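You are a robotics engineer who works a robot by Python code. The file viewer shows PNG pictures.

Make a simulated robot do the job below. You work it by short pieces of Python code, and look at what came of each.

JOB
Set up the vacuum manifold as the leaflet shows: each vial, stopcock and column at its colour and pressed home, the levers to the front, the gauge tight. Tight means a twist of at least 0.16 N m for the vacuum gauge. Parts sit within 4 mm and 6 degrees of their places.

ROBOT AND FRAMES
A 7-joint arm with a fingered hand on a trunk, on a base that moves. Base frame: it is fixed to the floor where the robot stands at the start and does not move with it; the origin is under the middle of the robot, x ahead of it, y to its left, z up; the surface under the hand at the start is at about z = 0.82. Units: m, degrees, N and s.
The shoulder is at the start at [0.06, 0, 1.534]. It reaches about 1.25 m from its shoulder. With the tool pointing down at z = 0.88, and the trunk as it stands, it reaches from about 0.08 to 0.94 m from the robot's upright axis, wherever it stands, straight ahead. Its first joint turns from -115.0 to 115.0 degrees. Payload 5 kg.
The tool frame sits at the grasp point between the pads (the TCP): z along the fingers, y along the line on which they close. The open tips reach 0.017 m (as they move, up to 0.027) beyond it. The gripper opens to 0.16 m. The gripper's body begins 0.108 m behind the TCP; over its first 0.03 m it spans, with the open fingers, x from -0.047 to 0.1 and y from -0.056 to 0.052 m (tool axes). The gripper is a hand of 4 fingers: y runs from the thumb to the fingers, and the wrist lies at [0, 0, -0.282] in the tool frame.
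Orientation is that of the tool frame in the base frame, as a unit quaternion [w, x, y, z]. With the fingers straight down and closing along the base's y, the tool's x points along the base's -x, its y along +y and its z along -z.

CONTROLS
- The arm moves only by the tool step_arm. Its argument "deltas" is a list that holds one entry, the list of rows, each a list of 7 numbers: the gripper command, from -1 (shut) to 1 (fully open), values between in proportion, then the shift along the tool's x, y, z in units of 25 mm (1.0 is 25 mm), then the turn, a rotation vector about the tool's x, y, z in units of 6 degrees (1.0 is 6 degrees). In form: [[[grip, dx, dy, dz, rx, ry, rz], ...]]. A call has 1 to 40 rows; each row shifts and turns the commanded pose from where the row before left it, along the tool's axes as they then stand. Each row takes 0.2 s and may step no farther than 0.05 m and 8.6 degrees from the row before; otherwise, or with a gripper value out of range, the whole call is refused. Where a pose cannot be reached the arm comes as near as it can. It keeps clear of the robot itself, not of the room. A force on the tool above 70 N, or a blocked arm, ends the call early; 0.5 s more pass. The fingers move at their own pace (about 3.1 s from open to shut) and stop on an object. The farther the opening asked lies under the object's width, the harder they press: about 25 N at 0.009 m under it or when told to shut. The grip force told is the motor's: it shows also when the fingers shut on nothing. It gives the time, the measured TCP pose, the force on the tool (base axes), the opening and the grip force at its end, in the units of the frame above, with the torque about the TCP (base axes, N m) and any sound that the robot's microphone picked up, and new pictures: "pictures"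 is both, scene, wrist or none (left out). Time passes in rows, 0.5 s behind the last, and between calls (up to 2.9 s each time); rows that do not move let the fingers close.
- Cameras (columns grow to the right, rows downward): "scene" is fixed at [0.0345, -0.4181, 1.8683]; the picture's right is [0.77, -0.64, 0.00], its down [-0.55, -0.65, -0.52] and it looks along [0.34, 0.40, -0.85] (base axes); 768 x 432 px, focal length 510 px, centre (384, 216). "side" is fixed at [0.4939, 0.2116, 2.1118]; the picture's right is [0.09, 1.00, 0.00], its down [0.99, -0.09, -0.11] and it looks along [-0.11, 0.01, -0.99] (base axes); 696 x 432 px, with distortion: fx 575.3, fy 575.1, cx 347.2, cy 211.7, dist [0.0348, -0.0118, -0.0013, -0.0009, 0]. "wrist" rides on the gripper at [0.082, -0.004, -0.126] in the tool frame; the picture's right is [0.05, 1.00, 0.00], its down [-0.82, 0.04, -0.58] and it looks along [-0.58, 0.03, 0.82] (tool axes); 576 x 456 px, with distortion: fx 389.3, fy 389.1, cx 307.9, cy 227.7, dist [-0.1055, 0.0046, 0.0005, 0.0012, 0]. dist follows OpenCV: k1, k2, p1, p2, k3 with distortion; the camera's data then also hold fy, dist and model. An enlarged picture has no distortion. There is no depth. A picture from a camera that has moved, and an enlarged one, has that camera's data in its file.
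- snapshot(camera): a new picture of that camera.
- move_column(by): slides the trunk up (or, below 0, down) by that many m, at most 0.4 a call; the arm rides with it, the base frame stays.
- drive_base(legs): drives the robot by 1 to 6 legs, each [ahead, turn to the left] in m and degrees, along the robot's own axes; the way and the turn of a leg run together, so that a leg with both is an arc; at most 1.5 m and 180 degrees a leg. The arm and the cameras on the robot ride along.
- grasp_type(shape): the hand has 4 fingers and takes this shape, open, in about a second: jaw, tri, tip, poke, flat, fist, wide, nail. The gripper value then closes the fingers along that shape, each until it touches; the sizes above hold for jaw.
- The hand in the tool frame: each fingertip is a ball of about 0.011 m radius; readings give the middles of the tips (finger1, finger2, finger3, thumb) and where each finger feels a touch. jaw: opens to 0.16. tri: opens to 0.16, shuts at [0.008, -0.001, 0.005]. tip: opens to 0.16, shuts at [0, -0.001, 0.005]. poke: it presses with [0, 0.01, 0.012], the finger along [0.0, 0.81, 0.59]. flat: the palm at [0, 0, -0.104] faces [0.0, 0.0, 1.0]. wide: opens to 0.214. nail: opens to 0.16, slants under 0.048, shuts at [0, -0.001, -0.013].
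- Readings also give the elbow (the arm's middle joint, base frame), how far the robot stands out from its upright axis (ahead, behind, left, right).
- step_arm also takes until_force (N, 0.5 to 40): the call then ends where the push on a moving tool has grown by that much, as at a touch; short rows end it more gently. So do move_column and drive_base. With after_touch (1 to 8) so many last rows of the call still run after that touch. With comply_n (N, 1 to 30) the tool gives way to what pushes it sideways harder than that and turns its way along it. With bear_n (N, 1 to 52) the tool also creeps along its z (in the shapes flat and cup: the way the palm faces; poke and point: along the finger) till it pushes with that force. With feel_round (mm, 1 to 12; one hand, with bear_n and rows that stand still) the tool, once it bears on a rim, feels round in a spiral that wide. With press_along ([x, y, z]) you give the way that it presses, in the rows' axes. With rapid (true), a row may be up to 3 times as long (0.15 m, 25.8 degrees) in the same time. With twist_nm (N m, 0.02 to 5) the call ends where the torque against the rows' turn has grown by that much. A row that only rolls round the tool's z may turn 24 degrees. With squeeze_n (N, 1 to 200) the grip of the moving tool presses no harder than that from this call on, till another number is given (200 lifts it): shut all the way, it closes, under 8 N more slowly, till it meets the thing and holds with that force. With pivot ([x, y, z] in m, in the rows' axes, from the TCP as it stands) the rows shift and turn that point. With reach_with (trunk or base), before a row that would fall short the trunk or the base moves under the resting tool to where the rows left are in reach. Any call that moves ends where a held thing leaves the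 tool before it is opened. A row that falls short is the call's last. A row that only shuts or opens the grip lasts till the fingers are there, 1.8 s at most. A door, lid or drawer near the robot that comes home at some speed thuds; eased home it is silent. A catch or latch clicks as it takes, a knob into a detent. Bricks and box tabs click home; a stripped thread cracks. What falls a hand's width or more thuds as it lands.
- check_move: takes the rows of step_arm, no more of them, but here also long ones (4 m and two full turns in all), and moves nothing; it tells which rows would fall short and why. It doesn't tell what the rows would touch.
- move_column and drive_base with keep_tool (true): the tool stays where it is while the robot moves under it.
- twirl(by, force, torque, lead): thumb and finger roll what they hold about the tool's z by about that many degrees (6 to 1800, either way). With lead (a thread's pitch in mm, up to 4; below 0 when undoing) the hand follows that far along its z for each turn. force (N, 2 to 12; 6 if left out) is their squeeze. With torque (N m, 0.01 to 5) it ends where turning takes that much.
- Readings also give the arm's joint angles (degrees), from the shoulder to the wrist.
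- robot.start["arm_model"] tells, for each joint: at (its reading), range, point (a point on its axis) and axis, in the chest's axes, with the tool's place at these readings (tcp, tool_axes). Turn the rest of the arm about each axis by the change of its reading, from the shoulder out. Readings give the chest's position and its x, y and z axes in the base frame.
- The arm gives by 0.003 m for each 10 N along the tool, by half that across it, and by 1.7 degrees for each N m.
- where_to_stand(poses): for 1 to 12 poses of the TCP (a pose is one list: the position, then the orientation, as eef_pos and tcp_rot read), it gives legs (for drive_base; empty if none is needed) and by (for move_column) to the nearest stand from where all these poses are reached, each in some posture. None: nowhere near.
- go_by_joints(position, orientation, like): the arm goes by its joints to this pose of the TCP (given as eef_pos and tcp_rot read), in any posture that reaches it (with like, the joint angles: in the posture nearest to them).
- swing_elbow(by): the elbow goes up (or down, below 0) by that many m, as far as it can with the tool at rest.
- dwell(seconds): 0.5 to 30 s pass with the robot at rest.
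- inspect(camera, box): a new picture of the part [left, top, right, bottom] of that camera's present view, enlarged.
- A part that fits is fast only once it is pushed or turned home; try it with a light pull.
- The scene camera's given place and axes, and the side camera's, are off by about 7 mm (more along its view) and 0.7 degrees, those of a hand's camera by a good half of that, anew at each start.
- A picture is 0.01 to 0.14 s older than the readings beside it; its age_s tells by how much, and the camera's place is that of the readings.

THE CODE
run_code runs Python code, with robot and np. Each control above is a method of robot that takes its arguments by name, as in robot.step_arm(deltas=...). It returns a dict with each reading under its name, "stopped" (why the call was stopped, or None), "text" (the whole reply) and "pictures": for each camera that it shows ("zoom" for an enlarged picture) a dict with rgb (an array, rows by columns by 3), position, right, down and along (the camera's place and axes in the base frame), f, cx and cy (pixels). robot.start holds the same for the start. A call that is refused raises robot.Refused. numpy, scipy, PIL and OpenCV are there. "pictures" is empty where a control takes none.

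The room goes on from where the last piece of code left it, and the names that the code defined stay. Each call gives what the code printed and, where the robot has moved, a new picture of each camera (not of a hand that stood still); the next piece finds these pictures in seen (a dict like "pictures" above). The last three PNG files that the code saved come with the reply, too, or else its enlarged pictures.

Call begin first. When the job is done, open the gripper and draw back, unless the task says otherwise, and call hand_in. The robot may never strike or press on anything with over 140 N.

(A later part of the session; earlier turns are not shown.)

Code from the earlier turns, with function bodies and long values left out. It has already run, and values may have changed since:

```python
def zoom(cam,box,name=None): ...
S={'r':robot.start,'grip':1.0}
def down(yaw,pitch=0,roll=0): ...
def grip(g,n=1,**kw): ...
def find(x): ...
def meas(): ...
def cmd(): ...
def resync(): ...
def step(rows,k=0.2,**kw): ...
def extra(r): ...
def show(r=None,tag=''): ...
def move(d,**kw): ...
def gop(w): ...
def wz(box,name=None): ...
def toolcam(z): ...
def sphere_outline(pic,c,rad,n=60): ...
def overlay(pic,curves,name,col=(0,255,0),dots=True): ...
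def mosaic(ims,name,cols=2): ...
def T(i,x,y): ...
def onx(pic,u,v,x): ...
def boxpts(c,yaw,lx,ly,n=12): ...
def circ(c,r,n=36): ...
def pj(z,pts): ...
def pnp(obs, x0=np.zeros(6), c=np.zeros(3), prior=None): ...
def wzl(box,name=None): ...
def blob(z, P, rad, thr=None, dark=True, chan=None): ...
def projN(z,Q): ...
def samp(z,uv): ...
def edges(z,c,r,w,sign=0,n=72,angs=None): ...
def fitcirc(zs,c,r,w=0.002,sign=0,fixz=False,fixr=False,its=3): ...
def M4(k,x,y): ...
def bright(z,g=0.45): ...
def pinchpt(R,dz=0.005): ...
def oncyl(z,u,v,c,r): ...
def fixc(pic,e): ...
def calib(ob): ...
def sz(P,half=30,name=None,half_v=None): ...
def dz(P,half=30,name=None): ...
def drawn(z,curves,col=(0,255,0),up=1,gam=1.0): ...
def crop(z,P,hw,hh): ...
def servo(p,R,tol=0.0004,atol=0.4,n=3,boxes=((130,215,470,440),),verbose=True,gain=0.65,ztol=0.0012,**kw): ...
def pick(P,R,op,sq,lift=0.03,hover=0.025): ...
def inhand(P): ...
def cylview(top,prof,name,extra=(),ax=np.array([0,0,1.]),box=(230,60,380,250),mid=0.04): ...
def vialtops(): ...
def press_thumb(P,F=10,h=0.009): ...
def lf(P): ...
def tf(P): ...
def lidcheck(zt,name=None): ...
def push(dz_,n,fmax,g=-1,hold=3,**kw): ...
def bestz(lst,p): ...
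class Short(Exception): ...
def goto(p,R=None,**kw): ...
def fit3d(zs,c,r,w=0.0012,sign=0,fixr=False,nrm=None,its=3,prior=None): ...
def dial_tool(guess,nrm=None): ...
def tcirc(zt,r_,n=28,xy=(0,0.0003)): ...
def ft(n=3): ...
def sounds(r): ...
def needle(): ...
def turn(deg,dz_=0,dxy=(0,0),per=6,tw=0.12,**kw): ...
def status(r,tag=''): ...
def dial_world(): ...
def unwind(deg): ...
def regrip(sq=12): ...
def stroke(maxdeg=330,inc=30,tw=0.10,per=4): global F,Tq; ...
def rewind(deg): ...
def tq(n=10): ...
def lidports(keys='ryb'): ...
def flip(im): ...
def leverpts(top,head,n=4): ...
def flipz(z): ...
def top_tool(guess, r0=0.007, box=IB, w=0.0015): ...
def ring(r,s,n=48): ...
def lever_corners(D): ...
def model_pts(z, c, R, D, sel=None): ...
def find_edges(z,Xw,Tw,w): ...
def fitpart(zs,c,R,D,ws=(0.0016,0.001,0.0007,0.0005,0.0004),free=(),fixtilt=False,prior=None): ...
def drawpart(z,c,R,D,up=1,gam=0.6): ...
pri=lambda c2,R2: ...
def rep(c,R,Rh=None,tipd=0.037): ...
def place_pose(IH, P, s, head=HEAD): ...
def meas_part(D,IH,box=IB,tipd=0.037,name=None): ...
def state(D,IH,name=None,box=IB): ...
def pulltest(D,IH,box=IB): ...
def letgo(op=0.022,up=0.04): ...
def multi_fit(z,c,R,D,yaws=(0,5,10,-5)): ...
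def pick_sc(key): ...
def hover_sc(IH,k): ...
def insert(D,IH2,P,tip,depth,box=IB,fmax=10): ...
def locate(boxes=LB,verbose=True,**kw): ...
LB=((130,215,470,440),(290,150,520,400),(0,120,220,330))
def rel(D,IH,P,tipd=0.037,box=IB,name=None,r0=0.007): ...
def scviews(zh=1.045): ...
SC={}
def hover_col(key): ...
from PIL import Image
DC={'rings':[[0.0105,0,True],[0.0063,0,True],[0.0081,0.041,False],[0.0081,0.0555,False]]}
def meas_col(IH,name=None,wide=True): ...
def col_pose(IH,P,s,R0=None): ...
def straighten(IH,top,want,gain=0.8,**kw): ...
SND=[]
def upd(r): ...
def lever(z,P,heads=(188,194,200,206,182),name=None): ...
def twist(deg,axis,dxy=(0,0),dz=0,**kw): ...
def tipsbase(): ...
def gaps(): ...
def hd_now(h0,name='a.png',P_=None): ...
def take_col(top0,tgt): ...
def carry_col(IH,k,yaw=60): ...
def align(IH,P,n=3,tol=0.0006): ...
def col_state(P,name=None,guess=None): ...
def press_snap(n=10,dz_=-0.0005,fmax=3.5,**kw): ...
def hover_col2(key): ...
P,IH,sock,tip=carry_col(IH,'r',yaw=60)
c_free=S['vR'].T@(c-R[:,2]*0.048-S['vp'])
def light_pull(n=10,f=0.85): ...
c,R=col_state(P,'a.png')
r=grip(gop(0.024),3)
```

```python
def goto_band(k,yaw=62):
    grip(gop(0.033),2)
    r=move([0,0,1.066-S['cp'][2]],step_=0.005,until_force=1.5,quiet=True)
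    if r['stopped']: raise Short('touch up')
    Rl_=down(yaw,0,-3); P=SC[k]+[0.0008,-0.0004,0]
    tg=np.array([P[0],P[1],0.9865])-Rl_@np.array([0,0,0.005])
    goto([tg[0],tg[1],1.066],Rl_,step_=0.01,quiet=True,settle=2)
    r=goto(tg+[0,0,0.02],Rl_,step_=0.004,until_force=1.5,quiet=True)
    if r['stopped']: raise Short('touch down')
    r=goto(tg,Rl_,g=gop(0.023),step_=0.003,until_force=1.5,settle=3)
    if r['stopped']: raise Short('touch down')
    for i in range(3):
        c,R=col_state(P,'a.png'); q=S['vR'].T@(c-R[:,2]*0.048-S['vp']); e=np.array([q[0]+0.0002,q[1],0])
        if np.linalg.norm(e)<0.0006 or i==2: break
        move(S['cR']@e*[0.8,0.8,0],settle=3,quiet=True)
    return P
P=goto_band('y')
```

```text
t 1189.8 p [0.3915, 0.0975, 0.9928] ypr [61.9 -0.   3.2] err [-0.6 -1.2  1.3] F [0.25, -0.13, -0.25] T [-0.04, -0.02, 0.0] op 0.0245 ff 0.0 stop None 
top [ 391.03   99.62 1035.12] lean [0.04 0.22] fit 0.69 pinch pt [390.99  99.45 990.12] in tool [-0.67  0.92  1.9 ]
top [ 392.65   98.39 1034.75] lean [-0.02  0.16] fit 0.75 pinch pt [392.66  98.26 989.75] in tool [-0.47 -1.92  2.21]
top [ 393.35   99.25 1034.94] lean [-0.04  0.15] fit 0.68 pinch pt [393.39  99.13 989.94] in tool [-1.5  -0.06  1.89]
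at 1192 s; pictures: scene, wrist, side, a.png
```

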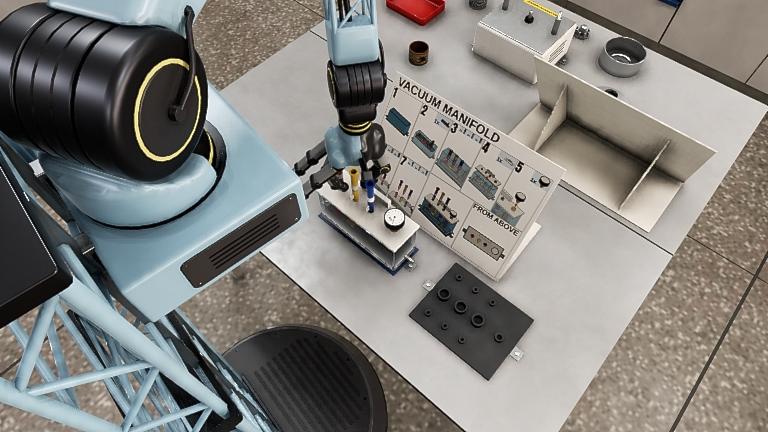

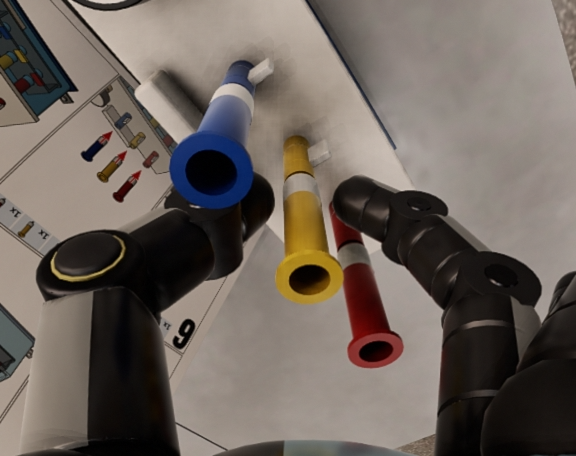

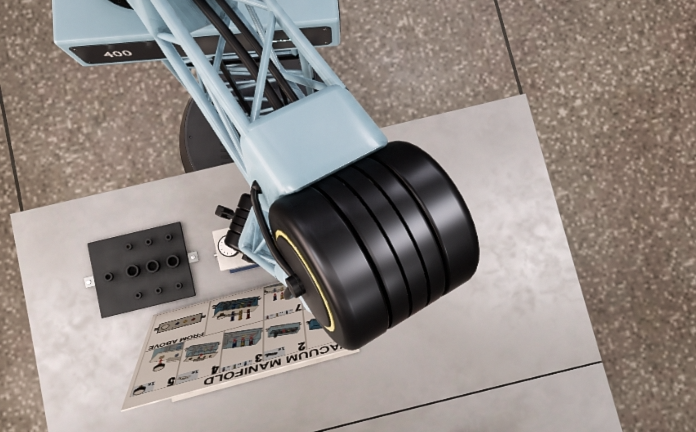

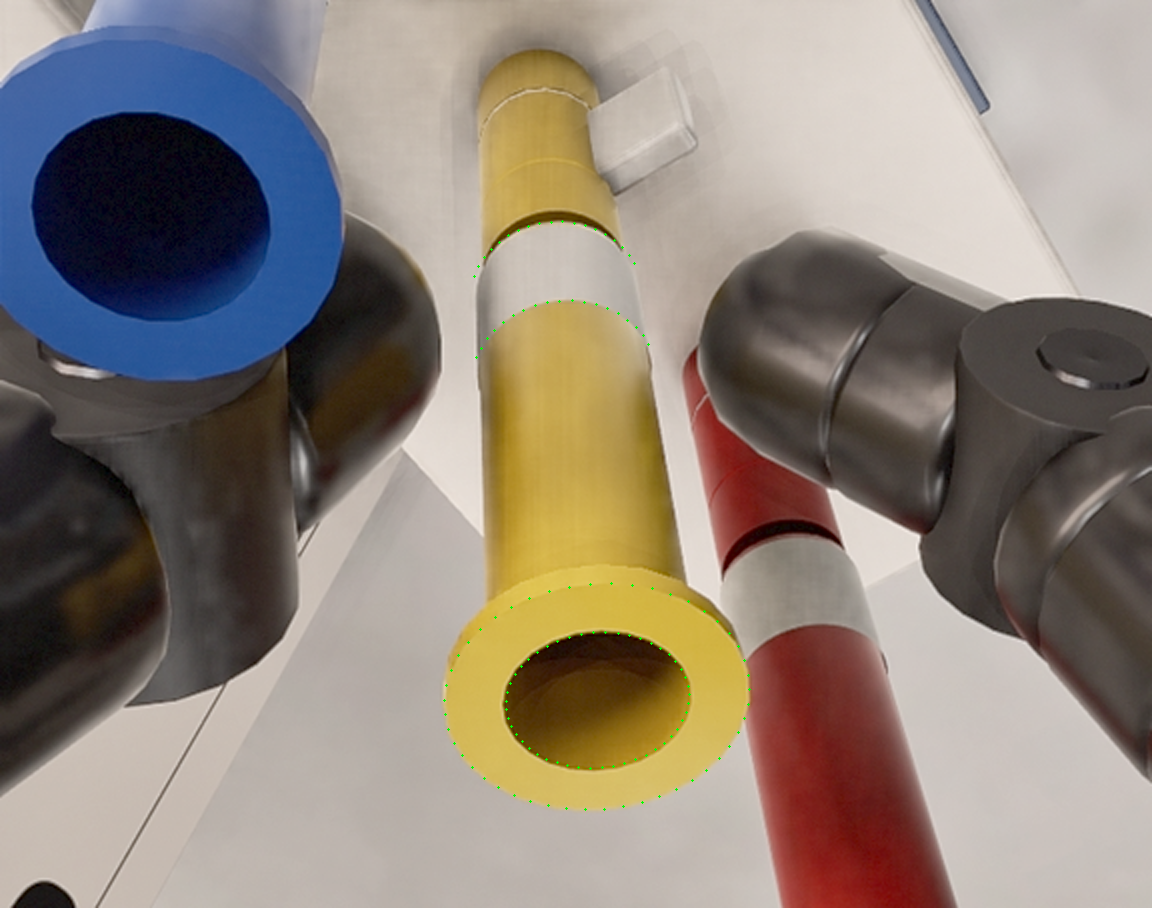

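```python
r=grip(-1,12,squeeze_n=2); show(r)
r=light_pull(n=8,f=0.8)
c,R=col_state(P,'a.png')
r=grip(gop(0.024),3); show(r); print(SND)
```

```text
>>> 1195.0 heard: pop
 t 1195.0 p [0.3926, 0.0982, 0.9914] ypr [61.9 -0.   3.2] err [-0.3 -0.1 -0.3] F [0.22, -0.06, 0.04] T [-0.01, 0.0, 0.03] op 0.0119 ff 2.1 stop None touch: [-, [0.0012, 0.0076, 0.0061], -, [-0.0014, -0.0065, 0.005]] | heard: pop
  cmd z 0.9921 z 0.9914 F [0.07, -0.18, 0.16] T [-0.01, 0.04, -0.01]  
  cmd z 0.9925 z 0.9929 F [0.01, 0.19, -0.3] T [0.01, -0.01, -0.01]  
  cmd z 0.9929 z 0.9934 F [-0.17, -0.26, -0.27] T [-0.01, 0.02, 0.03]  
  cmd z 0.9933 z 0.9934 F [-0.14, -0.15, 0.09] T [0.04, -0.04, -0.01]  
  cmd z 0.9937 z 0.9941 F [0.09, 0.05, -0.16] T [0.03, 0.02, -0.01]  
  cmd z 0.9941 z 0.9941 F [0.09, 0.11, -0.26] T [0.01, 0.0, -0.04]  
  cmd z 0.9945 z 0.9948 F [-0.27, 0.02, 0.01] T [0.01, 0.01, -0.02]  
  cmd z 0.9949 z 0.9947 F [-0.2, -0.2, -0.2] T [0.0, 0.01, -0.01]  
 t 1202.9 p [0.3923, 0.0979, 0.9947] ypr [61.9 -0.   3.2] err [-0.6 -0.4 -0.2] F [0.15, -0.05, -0.53] T [-0.05, 0.03, -0.01] op 0.0119 ff 1.7 stop None touch: [-, [0.0006, 0.0081, 0.0052], -, [-0.0016, -0.007, 0.0049]]
top [ 392.74   98.07 1036.5 ] lean [-0.48  0.54] fit 0.7 pinch pt [393.11  97.64 991.51] in tool [0.11 0.1  3.3 ]
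 t 1204.8 p [0.3923, 0.0979, 0.9947] ypr [61.9 -0.   3.2] err [-0.6 -0.4 -0.2] F [0.18, 0.12, -0.1] T [-0.01, 0.0, 0.02] op 0.0226 ff 0.1 stop None 
[(976.6, 'heard: snap'), (991.7, 'heard: pop'), (1023.5, 'heard: snap'), (1088.1, 'heard: snap, pop'), (1115.0, 'heard: snap'), (1170.7, 'heard: snap'), (1195.0, 'heard: pop')]
at 1205 s; pictures: scene, wrist, side, a.png
```

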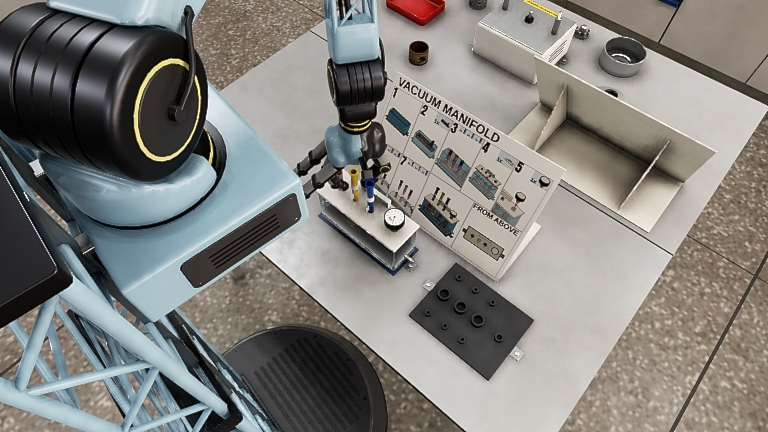

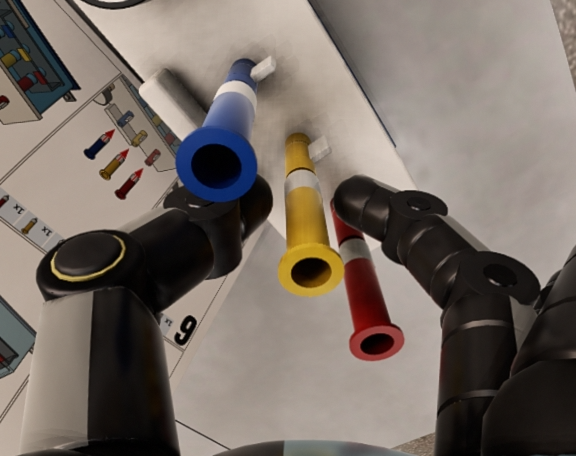

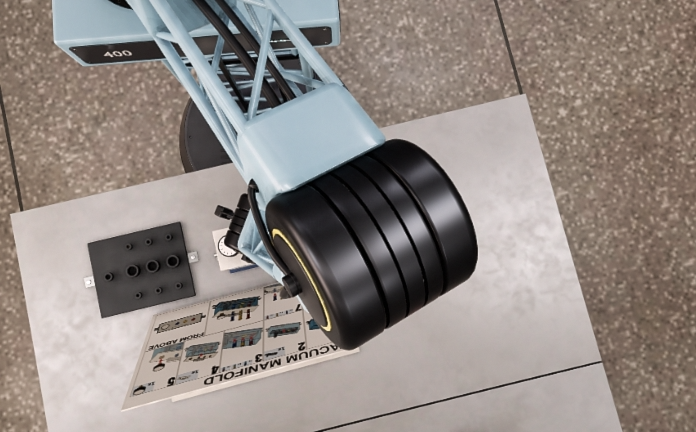

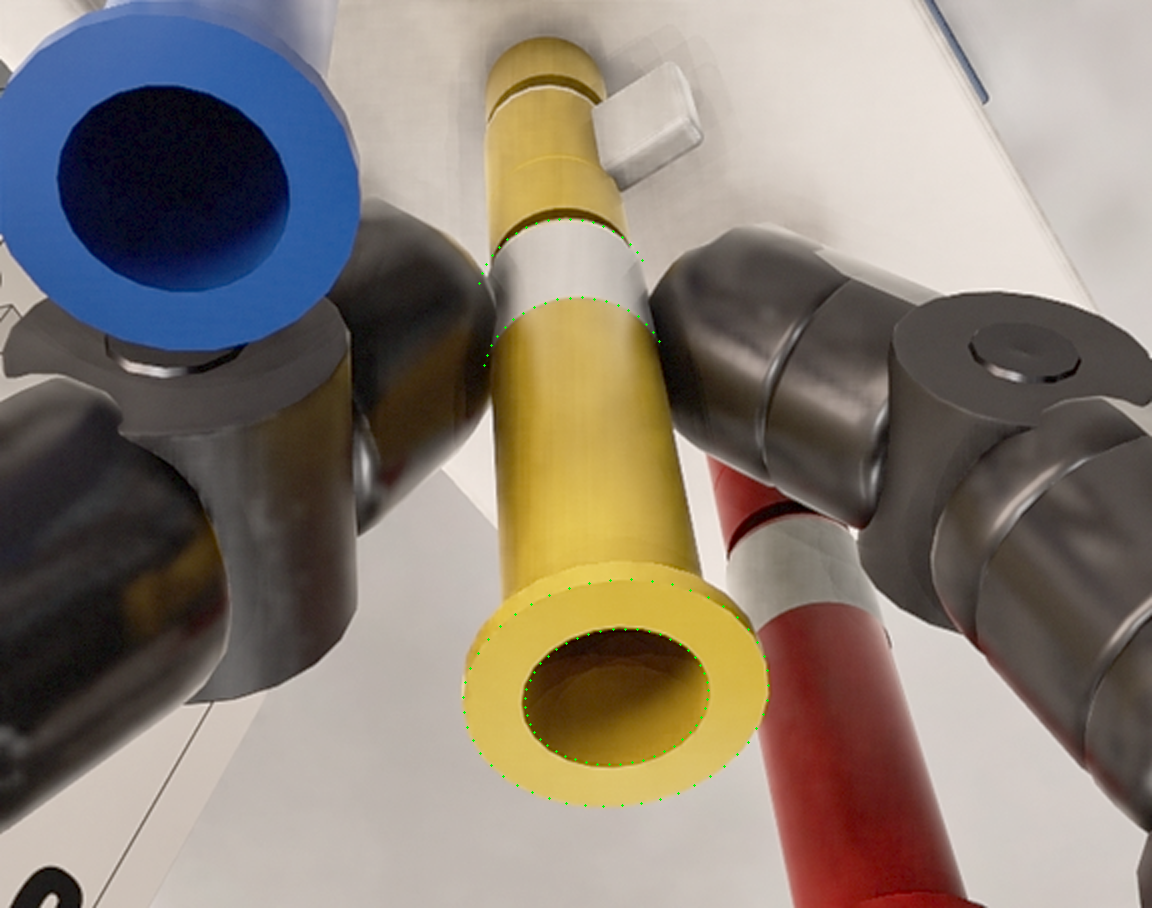

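```python
c,R=col_state(P)
Rs=down(66,0,-2)
tg=np.array([0.3922,0.0987,0.9707])-Rs@np.array([0,0.0,0.005])
r=goto(tg+[0,0,0.016],Rs,astep=2,step_=0.002,until_force=1.5,settle=1)
r=goto(tg+[0,0,0.006],Rs,step_=0.002,until_force=1.5,settle=2)
if not r['stopped']:
    r=goto(tg,Rs,g=gop(0.019),step_=0.0015,until_force=1.5,settle=3)
Py=np.array([0.3922,0.0987,0.9753])
b=hd_now(188,P_=Py,name='a.png')
```

```text
top [ 393.35   97.99 1033.26] lean [0.02 0.19] fit 0.75 pinch pt [393.33  97.84 988.26] in tool [-0.11 -0.16  6.57]
 t 1206.1 p [0.3923, 0.0997, 0.9917] ypr [66.1 -0.1  2.1] err [-0.1  1.1  0. ] F [0.0, 0.3, 0.0] T [0.0, 0.0, -0.01] op 0.0226 ff 0.0 stop None 
 t 1207.9 p [0.3924, 0.1002, 0.9801] ypr [66.2 -0.1  2.1] err [ 0.   1.6 -1.6] F [0.09, 0.2, -0.2] T [-0.03, 0.01, 0.0] op 0.0226 ff 0.1 stop None 
 t 1209.5 p [0.392, 0.0976, 0.976] ypr [66.1 -0.1  2.1] err [-0.4 -1.   0.3] F [0.09, -0.2, -0.29] T [-0.02, 0.01, 0.01] op 0.0199 ff 0.0 stop None 
  start 188 -> 189.4 [391.26  99.01 975.33] 0.42
  start 192 -> 189.5 [391.25  99.01 975.33] 0.46
  start 184 -> 189.5 [391.26  99.01 975.33] 0.44
in tool [-0.76  1.93  5.6 ]
at 1210 s; pictures: scene, wrist, side, a.png
```

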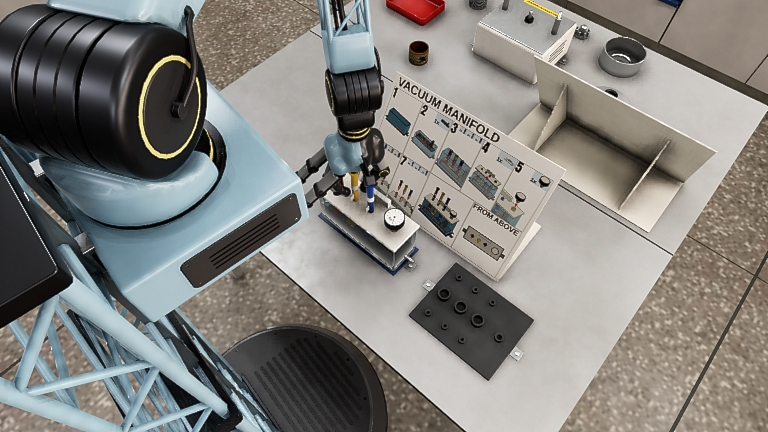

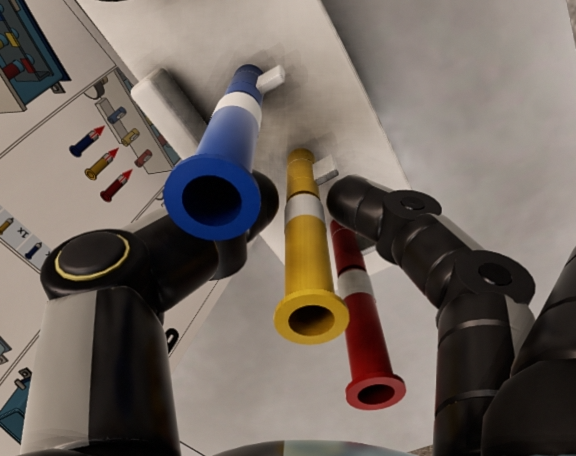

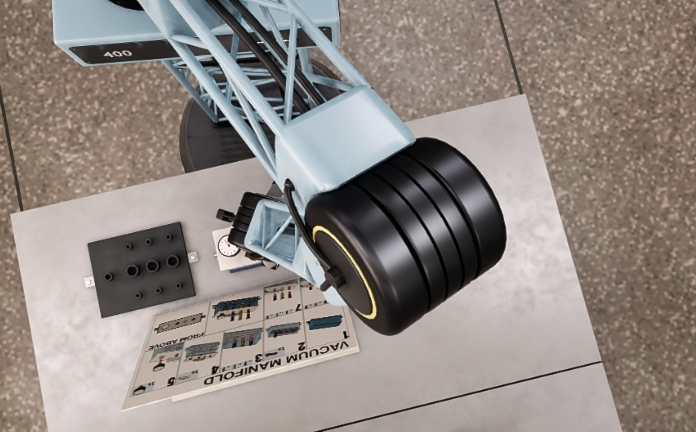

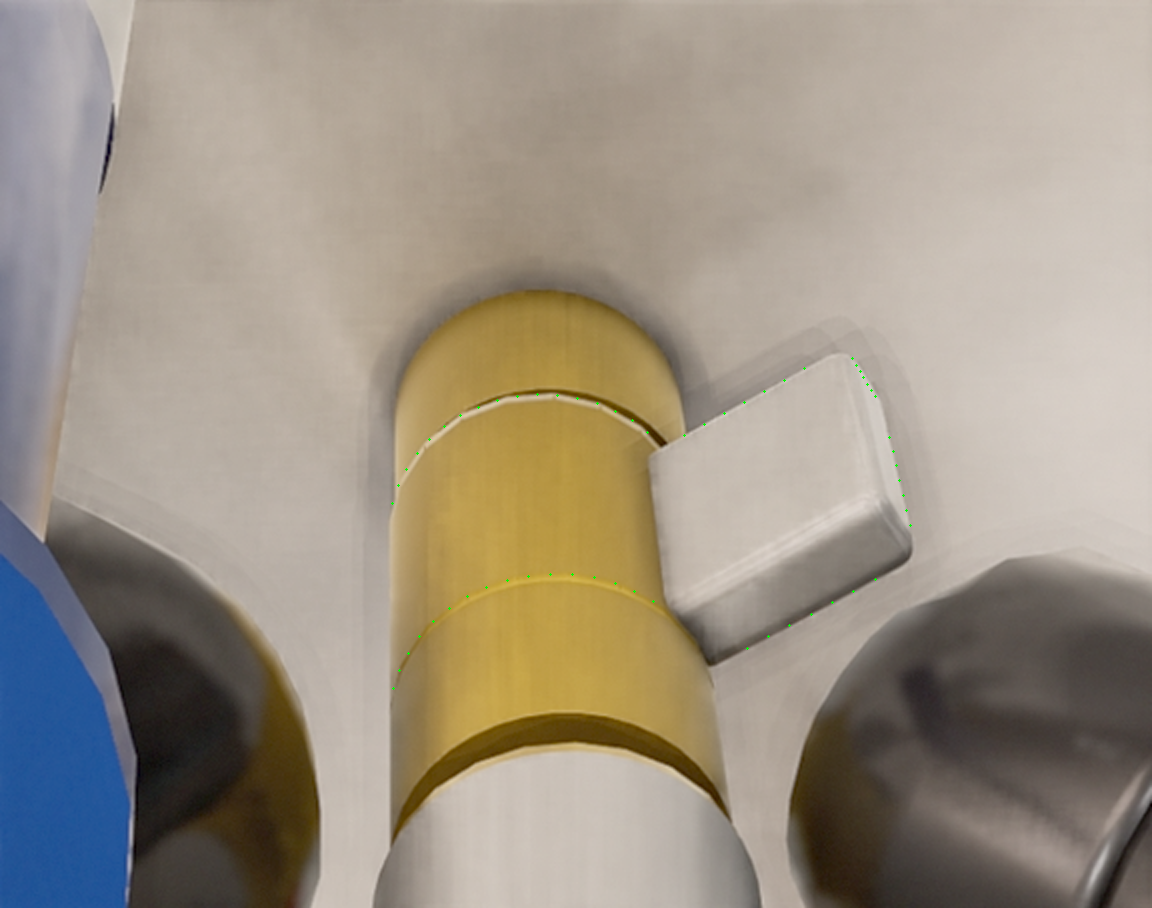

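```python
r=grip(-1,10,squeeze_n=4.5); show(r)
locate(boxes=LB,verbose=False); z=wz([255,120,355,210]); b=lever(z,Py,heads=(184,188,192,196,200),name='a.png')
```

```text
t 1212.3 p [0.3919, 0.0979, 0.9759] ypr [66.1 -0.2  2.2] err [-0.4 -0.5  0.1] F [-0.29, 0.15, 0.03] T [-0.01, 0.02, 0.02] op 0.0099 ff 4.0 stop None touch: [-, [0.0001, 0.0083, 0.0092], -, [0.0009, -0.0075, 0.0039]]
  start 184 -> 190.9 [391.27  98.88 975.28] 0.64
  start 188 -> 190.8 [391.28  98.86 975.29] 0.58
  start 192 -> 190.7 [391.27  98.86 975.29] 0.68
  start 196 -> 190.8 [391.27  98.86 975.28] 0.67
  start 200 -> 197.7 [391.42  99.   975.31] 0.9
at 1212 s; pictures: scene, wrist, side, a.png
```

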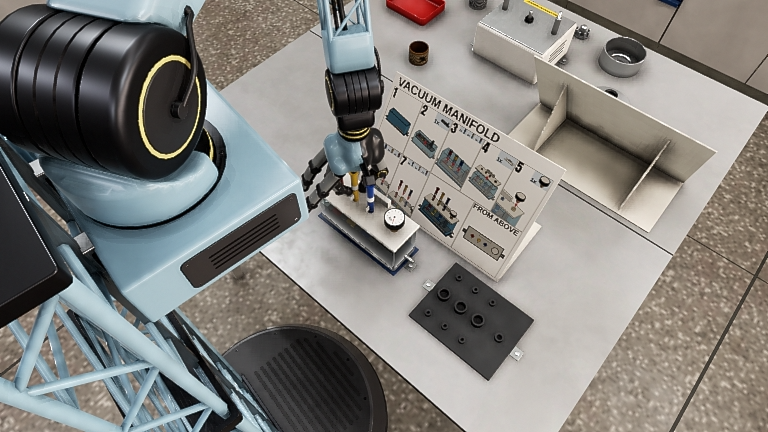

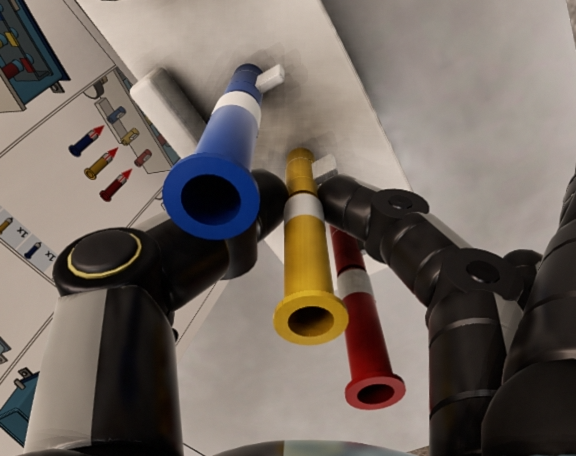

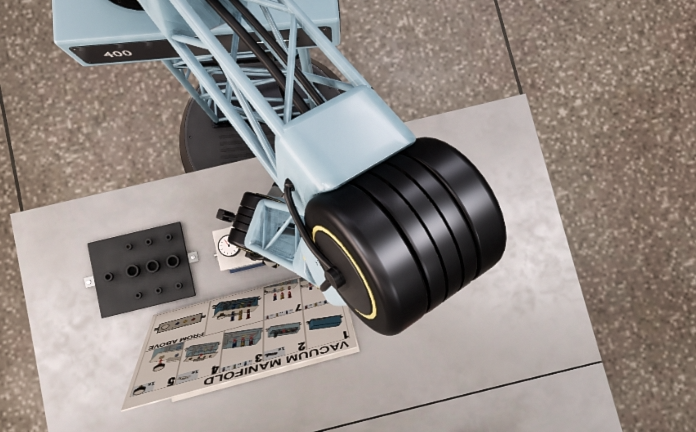

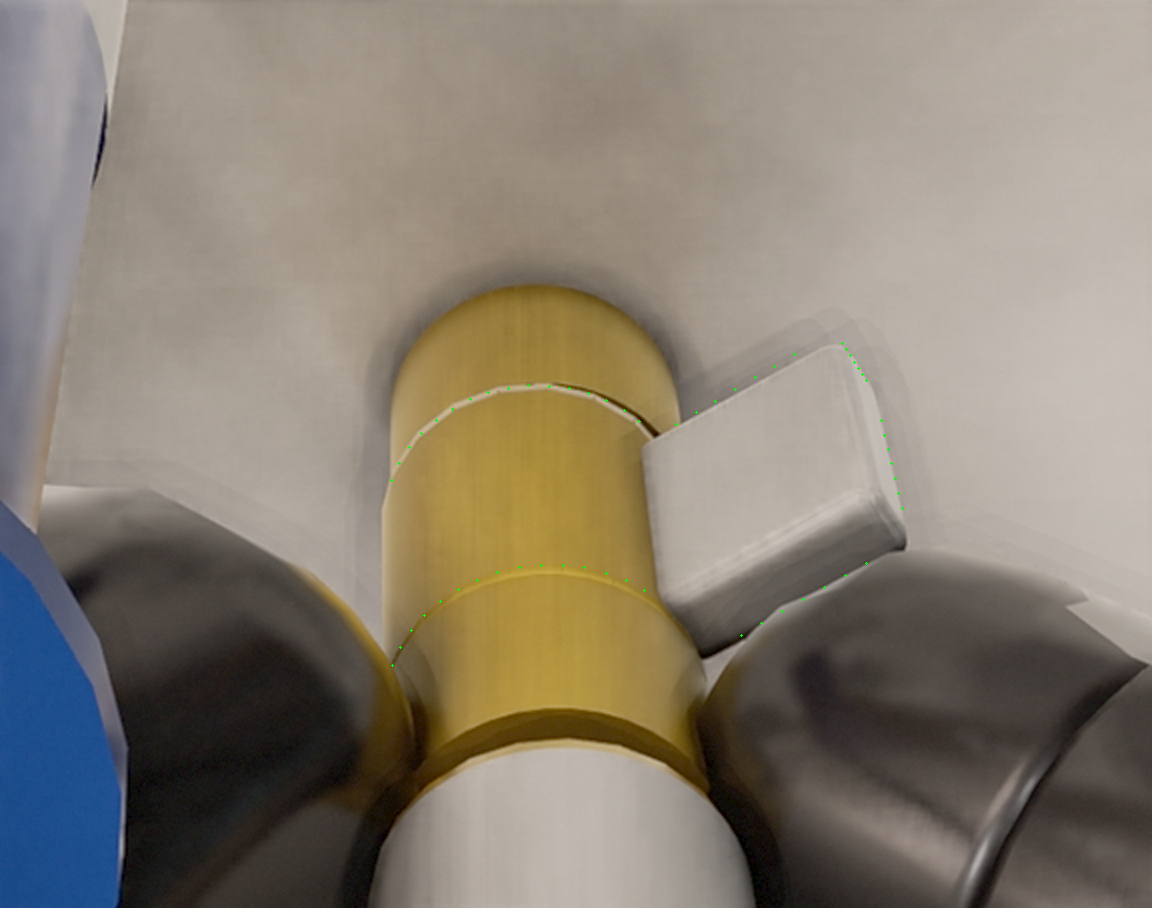

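```python
s=press_snap(n=10,dz_=-0.0004,fmax=4); print(s)
if s and 'pop' not in s[-1][1]:
    r=light_pull(n=9,f=0.8)
locate(boxes=LB,verbose=False); z=wz([255,120,355,210],'a.png'); print(SND)
```

```text
cmd z 0.9754 z 0.9759 F [-0.78, 0.1, 0.09] T [0.02, 0.01, 0.01]  
   >>> 1214.1 heard: snap
  cmd z 0.975 z 0.9755 F [-0.95, -0.19, 2.12] T [0.01, 0.04, 0.01]  heard: snap
[(1214.1, 'heard: snap')]
  cmd z 0.9754 z 0.9757 F [-0.75, -0.6, 1.01] T [0.02, -0.02, 0.01]  
  cmd z 0.9758 z 0.9757 F [-0.53, -0.45, 1.0] T [0.06, 0.02, -0.01]  
  cmd z 0.9762 z 0.9762 F [0.38, 0.21, 0.19] T [0.0, -0.02, 0.03]  
  cmd z 0.9766 z 0.9762 F [0.02, 0.2, 0.02] T [-0.02, -0.01, 0.02]  
  cmd z 0.977 z 0.9765 F [0.09, -0.36, -1.04] T [0.0, 0.0, 0.01]  
 t 1219.2 p [0.3924, 0.0985, 0.9765] ypr [66.1 -0.   2.2] err [ 0.1  0.1 -0.5] F [-0.13, -0.31, -1.54] T [-0.01, -0.02, 0.03] op 0.0093 ff 4.6 stop None touch: [-, [-0.0001, 0.0076, 0.0079], -, [0.0014, -0.0067, 0.0036]]
[(976.6, 'heard: snap'), (991.7, 'heard: pop'), (1023.5, 'heard: snap'), (1088.1, 'heard: snap, pop'), (1115.0, 'heard: snap'), (1170.7, 'heard: snap'), (1195.0, 'heard: pop'), (1214.1, 'heard: snap')]
at 1219 s; pictures: scene, wrist, side, a.png
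```

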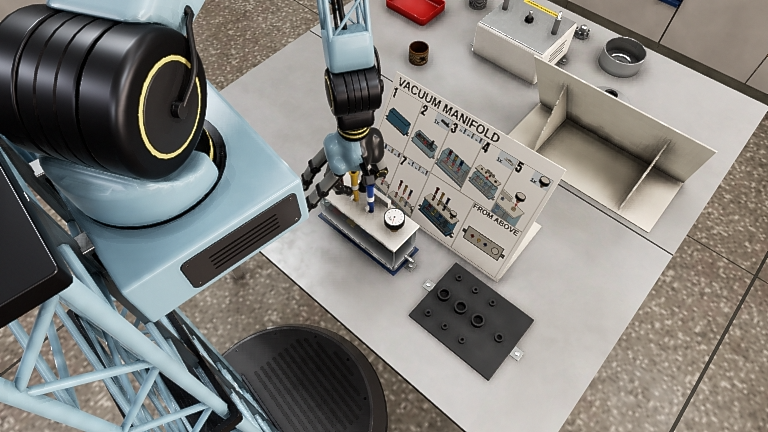

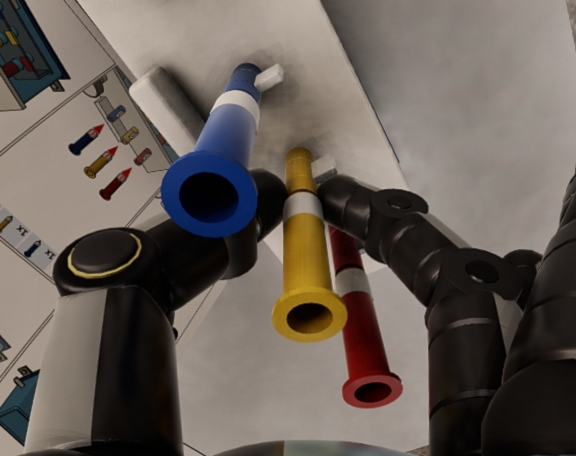

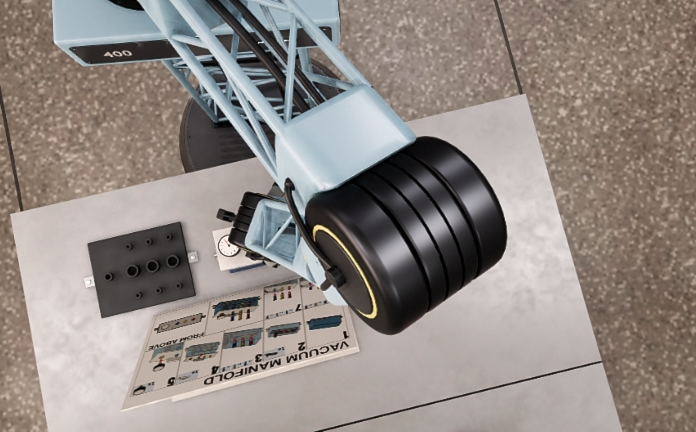

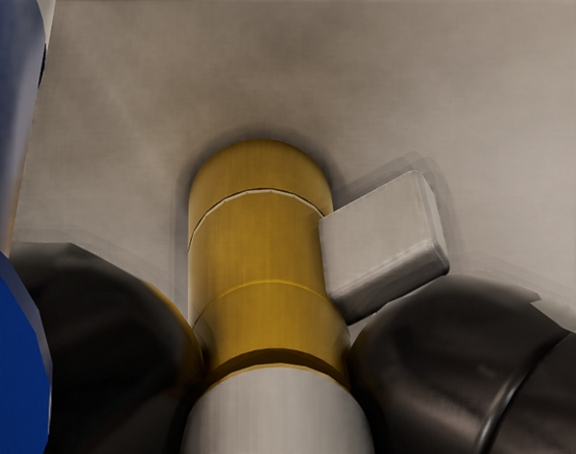

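```python
r=push(-0.0004,1,99)
r=grip(gop(0.022),3); show(r)
r=move([0,0,0.008],step_=0.002,until_force=1.5,settle=2)
b=hd_now(189,P_=Py)
r=grip(gop(0.033),2)
r=move([0,0,0.095],step_=0.005,until_force=1.5,settle=2)
print(SND)
zs=sz(SC['y']+[0,0,0.01],36,'c.png')
```

```text
cmd z 0.9766 z 0.9765 F [0.08, -0.79, 0.02] T [0.03, 0.03, 0.01]  
 t 1221.9 p [0.3914, 0.099, 0.9765] ypr [66.1 -0.   2.2] err [-0.9  0.6 -0.1] F [0.16, -0.02, -0.57] T [-0.02, -0.02, -0.01] op 0.0198 ff 0.0 stop None 
 t 1223.3 p [0.3927, 0.0985, 0.9858] ypr [66.1 -0.   2.2] err [0.4 0.1 1.2] F [-0.03, -0.17, 0.34] T [0.01, 0.0, 0.0] op 0.0198 ff 0.1 stop None 
  start 189 -> 189.1 [392.57  99.34 975.37] 0.47
  start 193 -> 189.1 [392.56  99.35 975.36] 0.47
  start 185 -> 189.1 [392.57  99.34 975.37] 0.4
in tool [-1.17  0.02 14.89]
 t 1228.7 p [0.392, 0.0986, 1.0794] ypr [66.1 -0.   2.2] err [-0.4  0.2 -0.4] F [0.22, 0.0, 0.05] T [-0.03, 0.02, -0.02] op 0.0303 ff 0.0 stop None 
[(976.6, 'heard: snap'), (991.7, 'heard: pop'), (1023.5, 'heard: snap'), (1088.1, 'heard: snap, pop'), (1115.0, 'heard: snap'), (1170.7, 'heard: snap'), (1195.0, 'heard: pop'), (1214.1, 'heard: snap')]
at 1229 s; pictures: scene, wrist, side, a.png, c.png
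```

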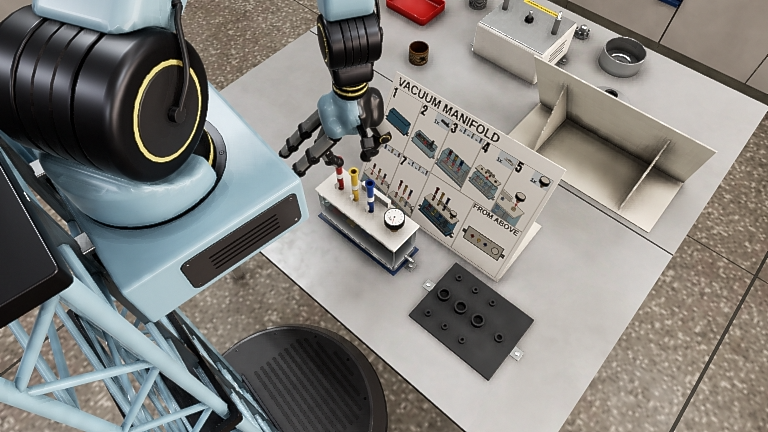

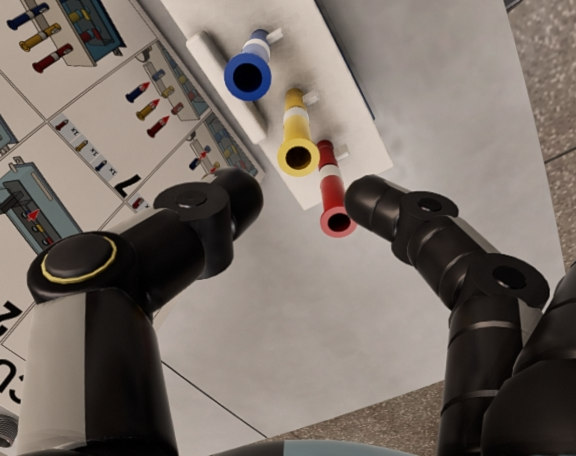

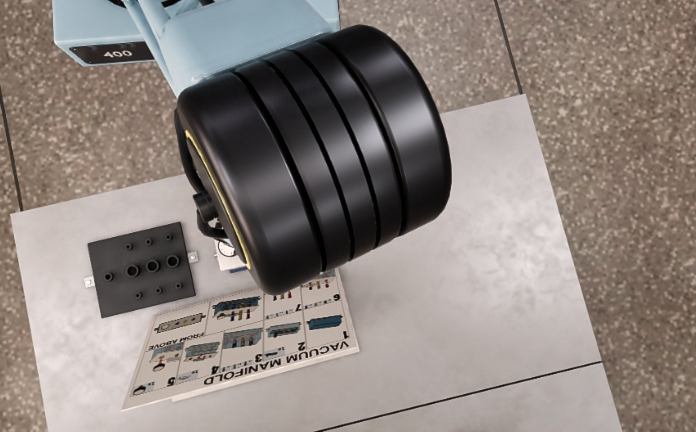

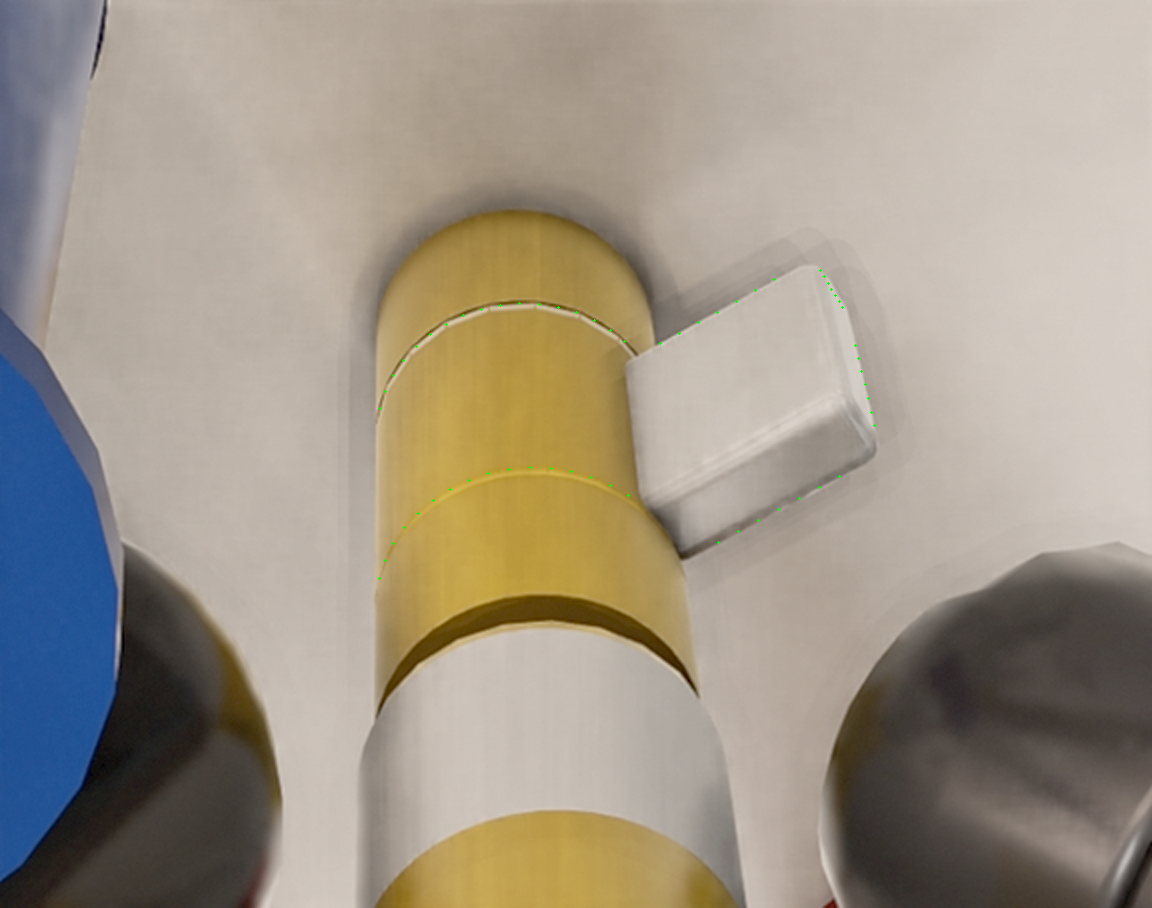

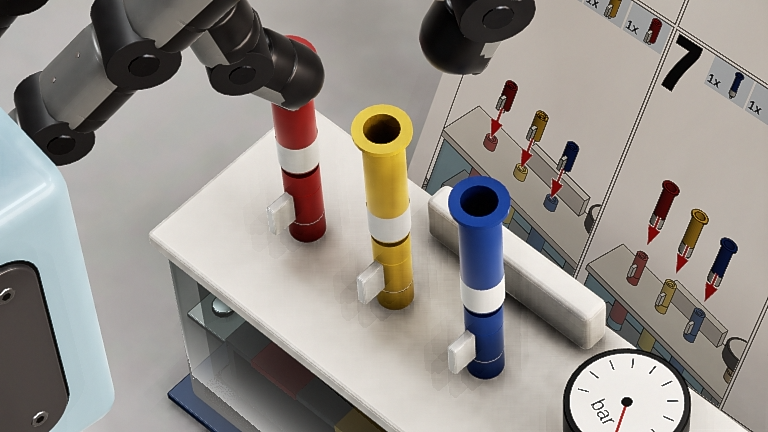

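```python
move([0,0,0.03],step_=0.01,quiet=True)
goto([0.40,0.085,1.11],down(8.35),g=gop(0.08),astep=5,quiet=True)
goto([0.40,0.085,1.085],down(8.35),step_=0.01,settle=3,quiet=True)
locate(boxes=LB)
res={}
ims=[]
for k in 'byr':
    P=SC[k]+[0.0008,-0.0004,0]
    z0=wz([0,0,576,456]); u=projN(z0,np.array([P-[0,0,0.035],P+[0,0,0.06]])); cx=u[:,0].mean(); cy=u[:,1].mean()
    z=wz([cx-70,cy-55,cx+70,cy+55])
    c,R,_,m=fitpart([z],P+[0,0,0.059],np.eye(3),DC,ws=(0.002,0.0014,0.001,0.0007,0.0005,0.0004))
    b=lever(z,P,heads=(185,189,193))
    print(k,'column top',np.round(c*1000,1),'lean',np.round(np.degrees(R[:2,2]),1),round(m,2),'| stopcock',np.round(b[0]*1000,1),'heading',round(b[3],1),'tank frame',tf(b[0]))
    ims.append(np.asarray(z['rgb']))
Image.fromarray(np.hstack(ims)).save('a.png')
wz([130,0,480,260],'b.png');
```

```text
locate n 167 inl 154 med 0.39 drot [ 0.   -0.01 -0.03] tcp [0.399  0.0849 1.0861] vs cmd [-0.8 -0.1  1.1]
  start 185 -> 187.8 [399.08  55.02 975.27] 0.35
  start 189 -> 187.7 [399.08  55.01 975.27] 0.44
  start 193 -> 193.6 [399.09  55.03 975.27] 0.45
b column top [ 399.8   54.9 1033.3] lean [-0.  0.] 1.0 | stopcock [399.1  55.  975.3] heading 187.8 tank frame [  0.5 -13.9 975.3]
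  start 185 -> 188.1 [393.08  99.46 975.32] 0.94
  start 189 -> 187.0 [391.09  98.86 975.32] 1.03
  start 193 -> 188.9 [393.08  99.45 975.32] 0.82
y column top [ 393.1   99.6 1034.6] lean [-0.3 -0.1] 0.86 | stopcock [393.1  99.5 975.3] heading 188.9 tank frame [  1.   30.9 975.3]
  start 185 -> 187.5 [386.88 143.98 975.32] 0.33
  start 189 -> 187.4 [386.87 143.98 975.32] 0.33
  start 193 -> 201.2 [386.85 143.97 975.32] 0.43
r column top [ 387.2  144.4 1033.9] lean [ 0.  -0.1] 0.9 | stopcock [386.9 144.  975.3] heading 187.5 tank frame [  1.3  75.9 975.3]
at 1234 s; pictures: scene, wrist, side, a.png, b.png
```

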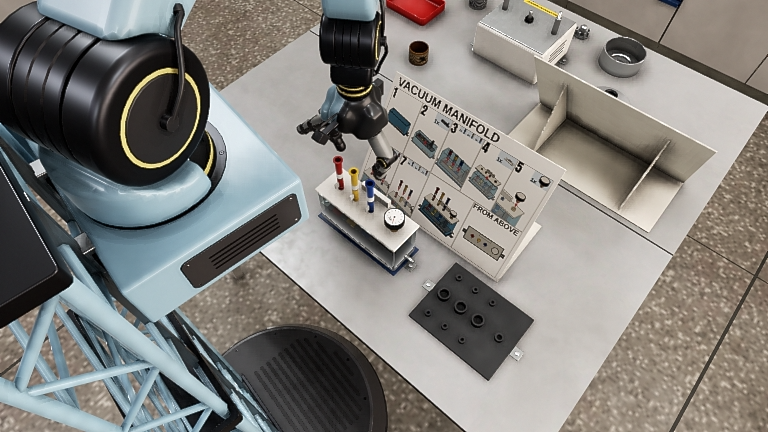

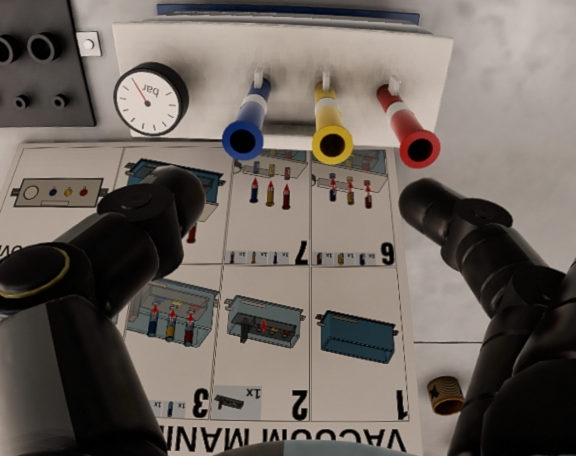

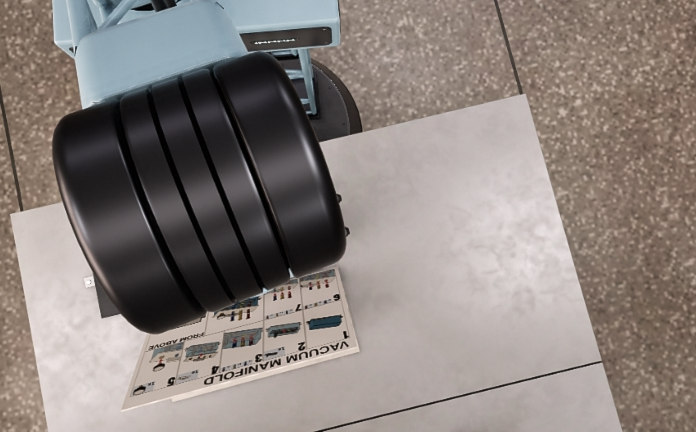

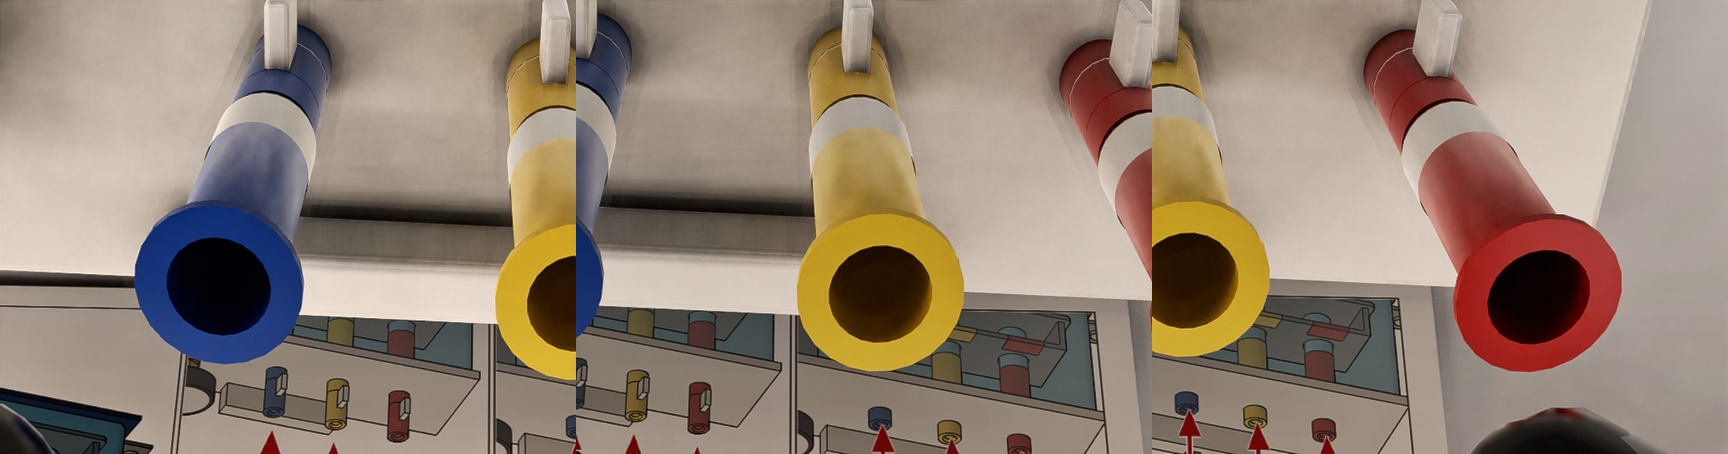

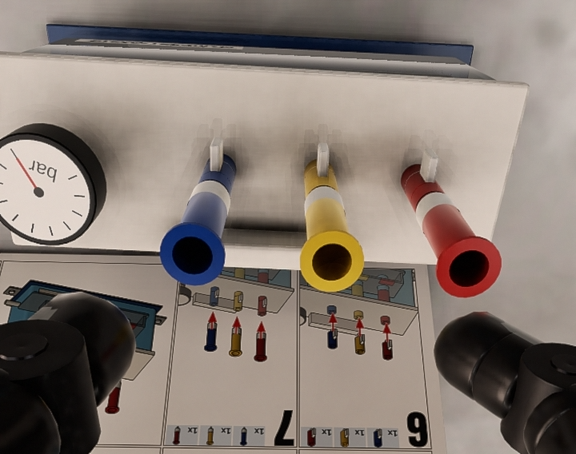

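```python
goto([0.40,0.085,1.15],down(8.35),step_=0.015,quiet=True)
goto([0.40,-0.22,1.20],down(8.35),g=1.0,settle=4)
r=upd(robot.dwell(seconds=2)); show(r); print(SND)
sz(np.array([0.3966,0.0687,0.93]),70,'a.png')
z=zoom('side',[195,185,355,285]); Image.fromarray(np.asarray(z['rgb'])).save('b.png')
zs=sz(np.array([0.385,0.09,0.875]),36); Image.fromarray(bright(zs,0.6)).save('c.png')
```

```text
t 1236.4 p [0.4022, 0.0497, 1.1559] ypr [ 8.3  0.6 -0.2] err [  2.2 269.7 -44.1] F [0.5, -0.8, 0.1] T [0.04, 0.0, 0.02] op 0.1164 ff 0.0 stop None out of reach, approached as far as the arm can: row 2 (row 2: joint 4 at its end (1 is at the shoulder); short by 0.012 m and 0.0 degrees)
 t 1236.4 p [0.4022, 0.0497, 1.1559] ypr [ 8.3  0.6 -0.2] err [  2.2 269.7 -44.1] F [0.5, -0.8, 0.1] T [0.04, 0.0, 0.02] op 0.1164 ff 0.0 stop None out of reach, approached as far as the arm can: row 2 (row 2: joint 4 at its end (1 is at the shoulder); short by 0.012 m and 0.0 degrees)
Traceback (most recent call last):
  File "code155", line 2, in <module>
    goto([0.40,-0.22,1.20],down(8.35),g=1.0,settle=4)
    ~~~~^^^^^^^^^^^^^^^^^^^^^^^^^^^^^^^^^^^^^^^^^^^^^
  File "code65", line 7, in goto
    show(r); raise Short(r['stopped'] or 'fell short')
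             ^^^^^^^^^^^^^^^^^^^^^^^^^^^^^^^^^^^^^^^^^
Short: fell short
at 1237 s; pictures: scene, wrist, side
```

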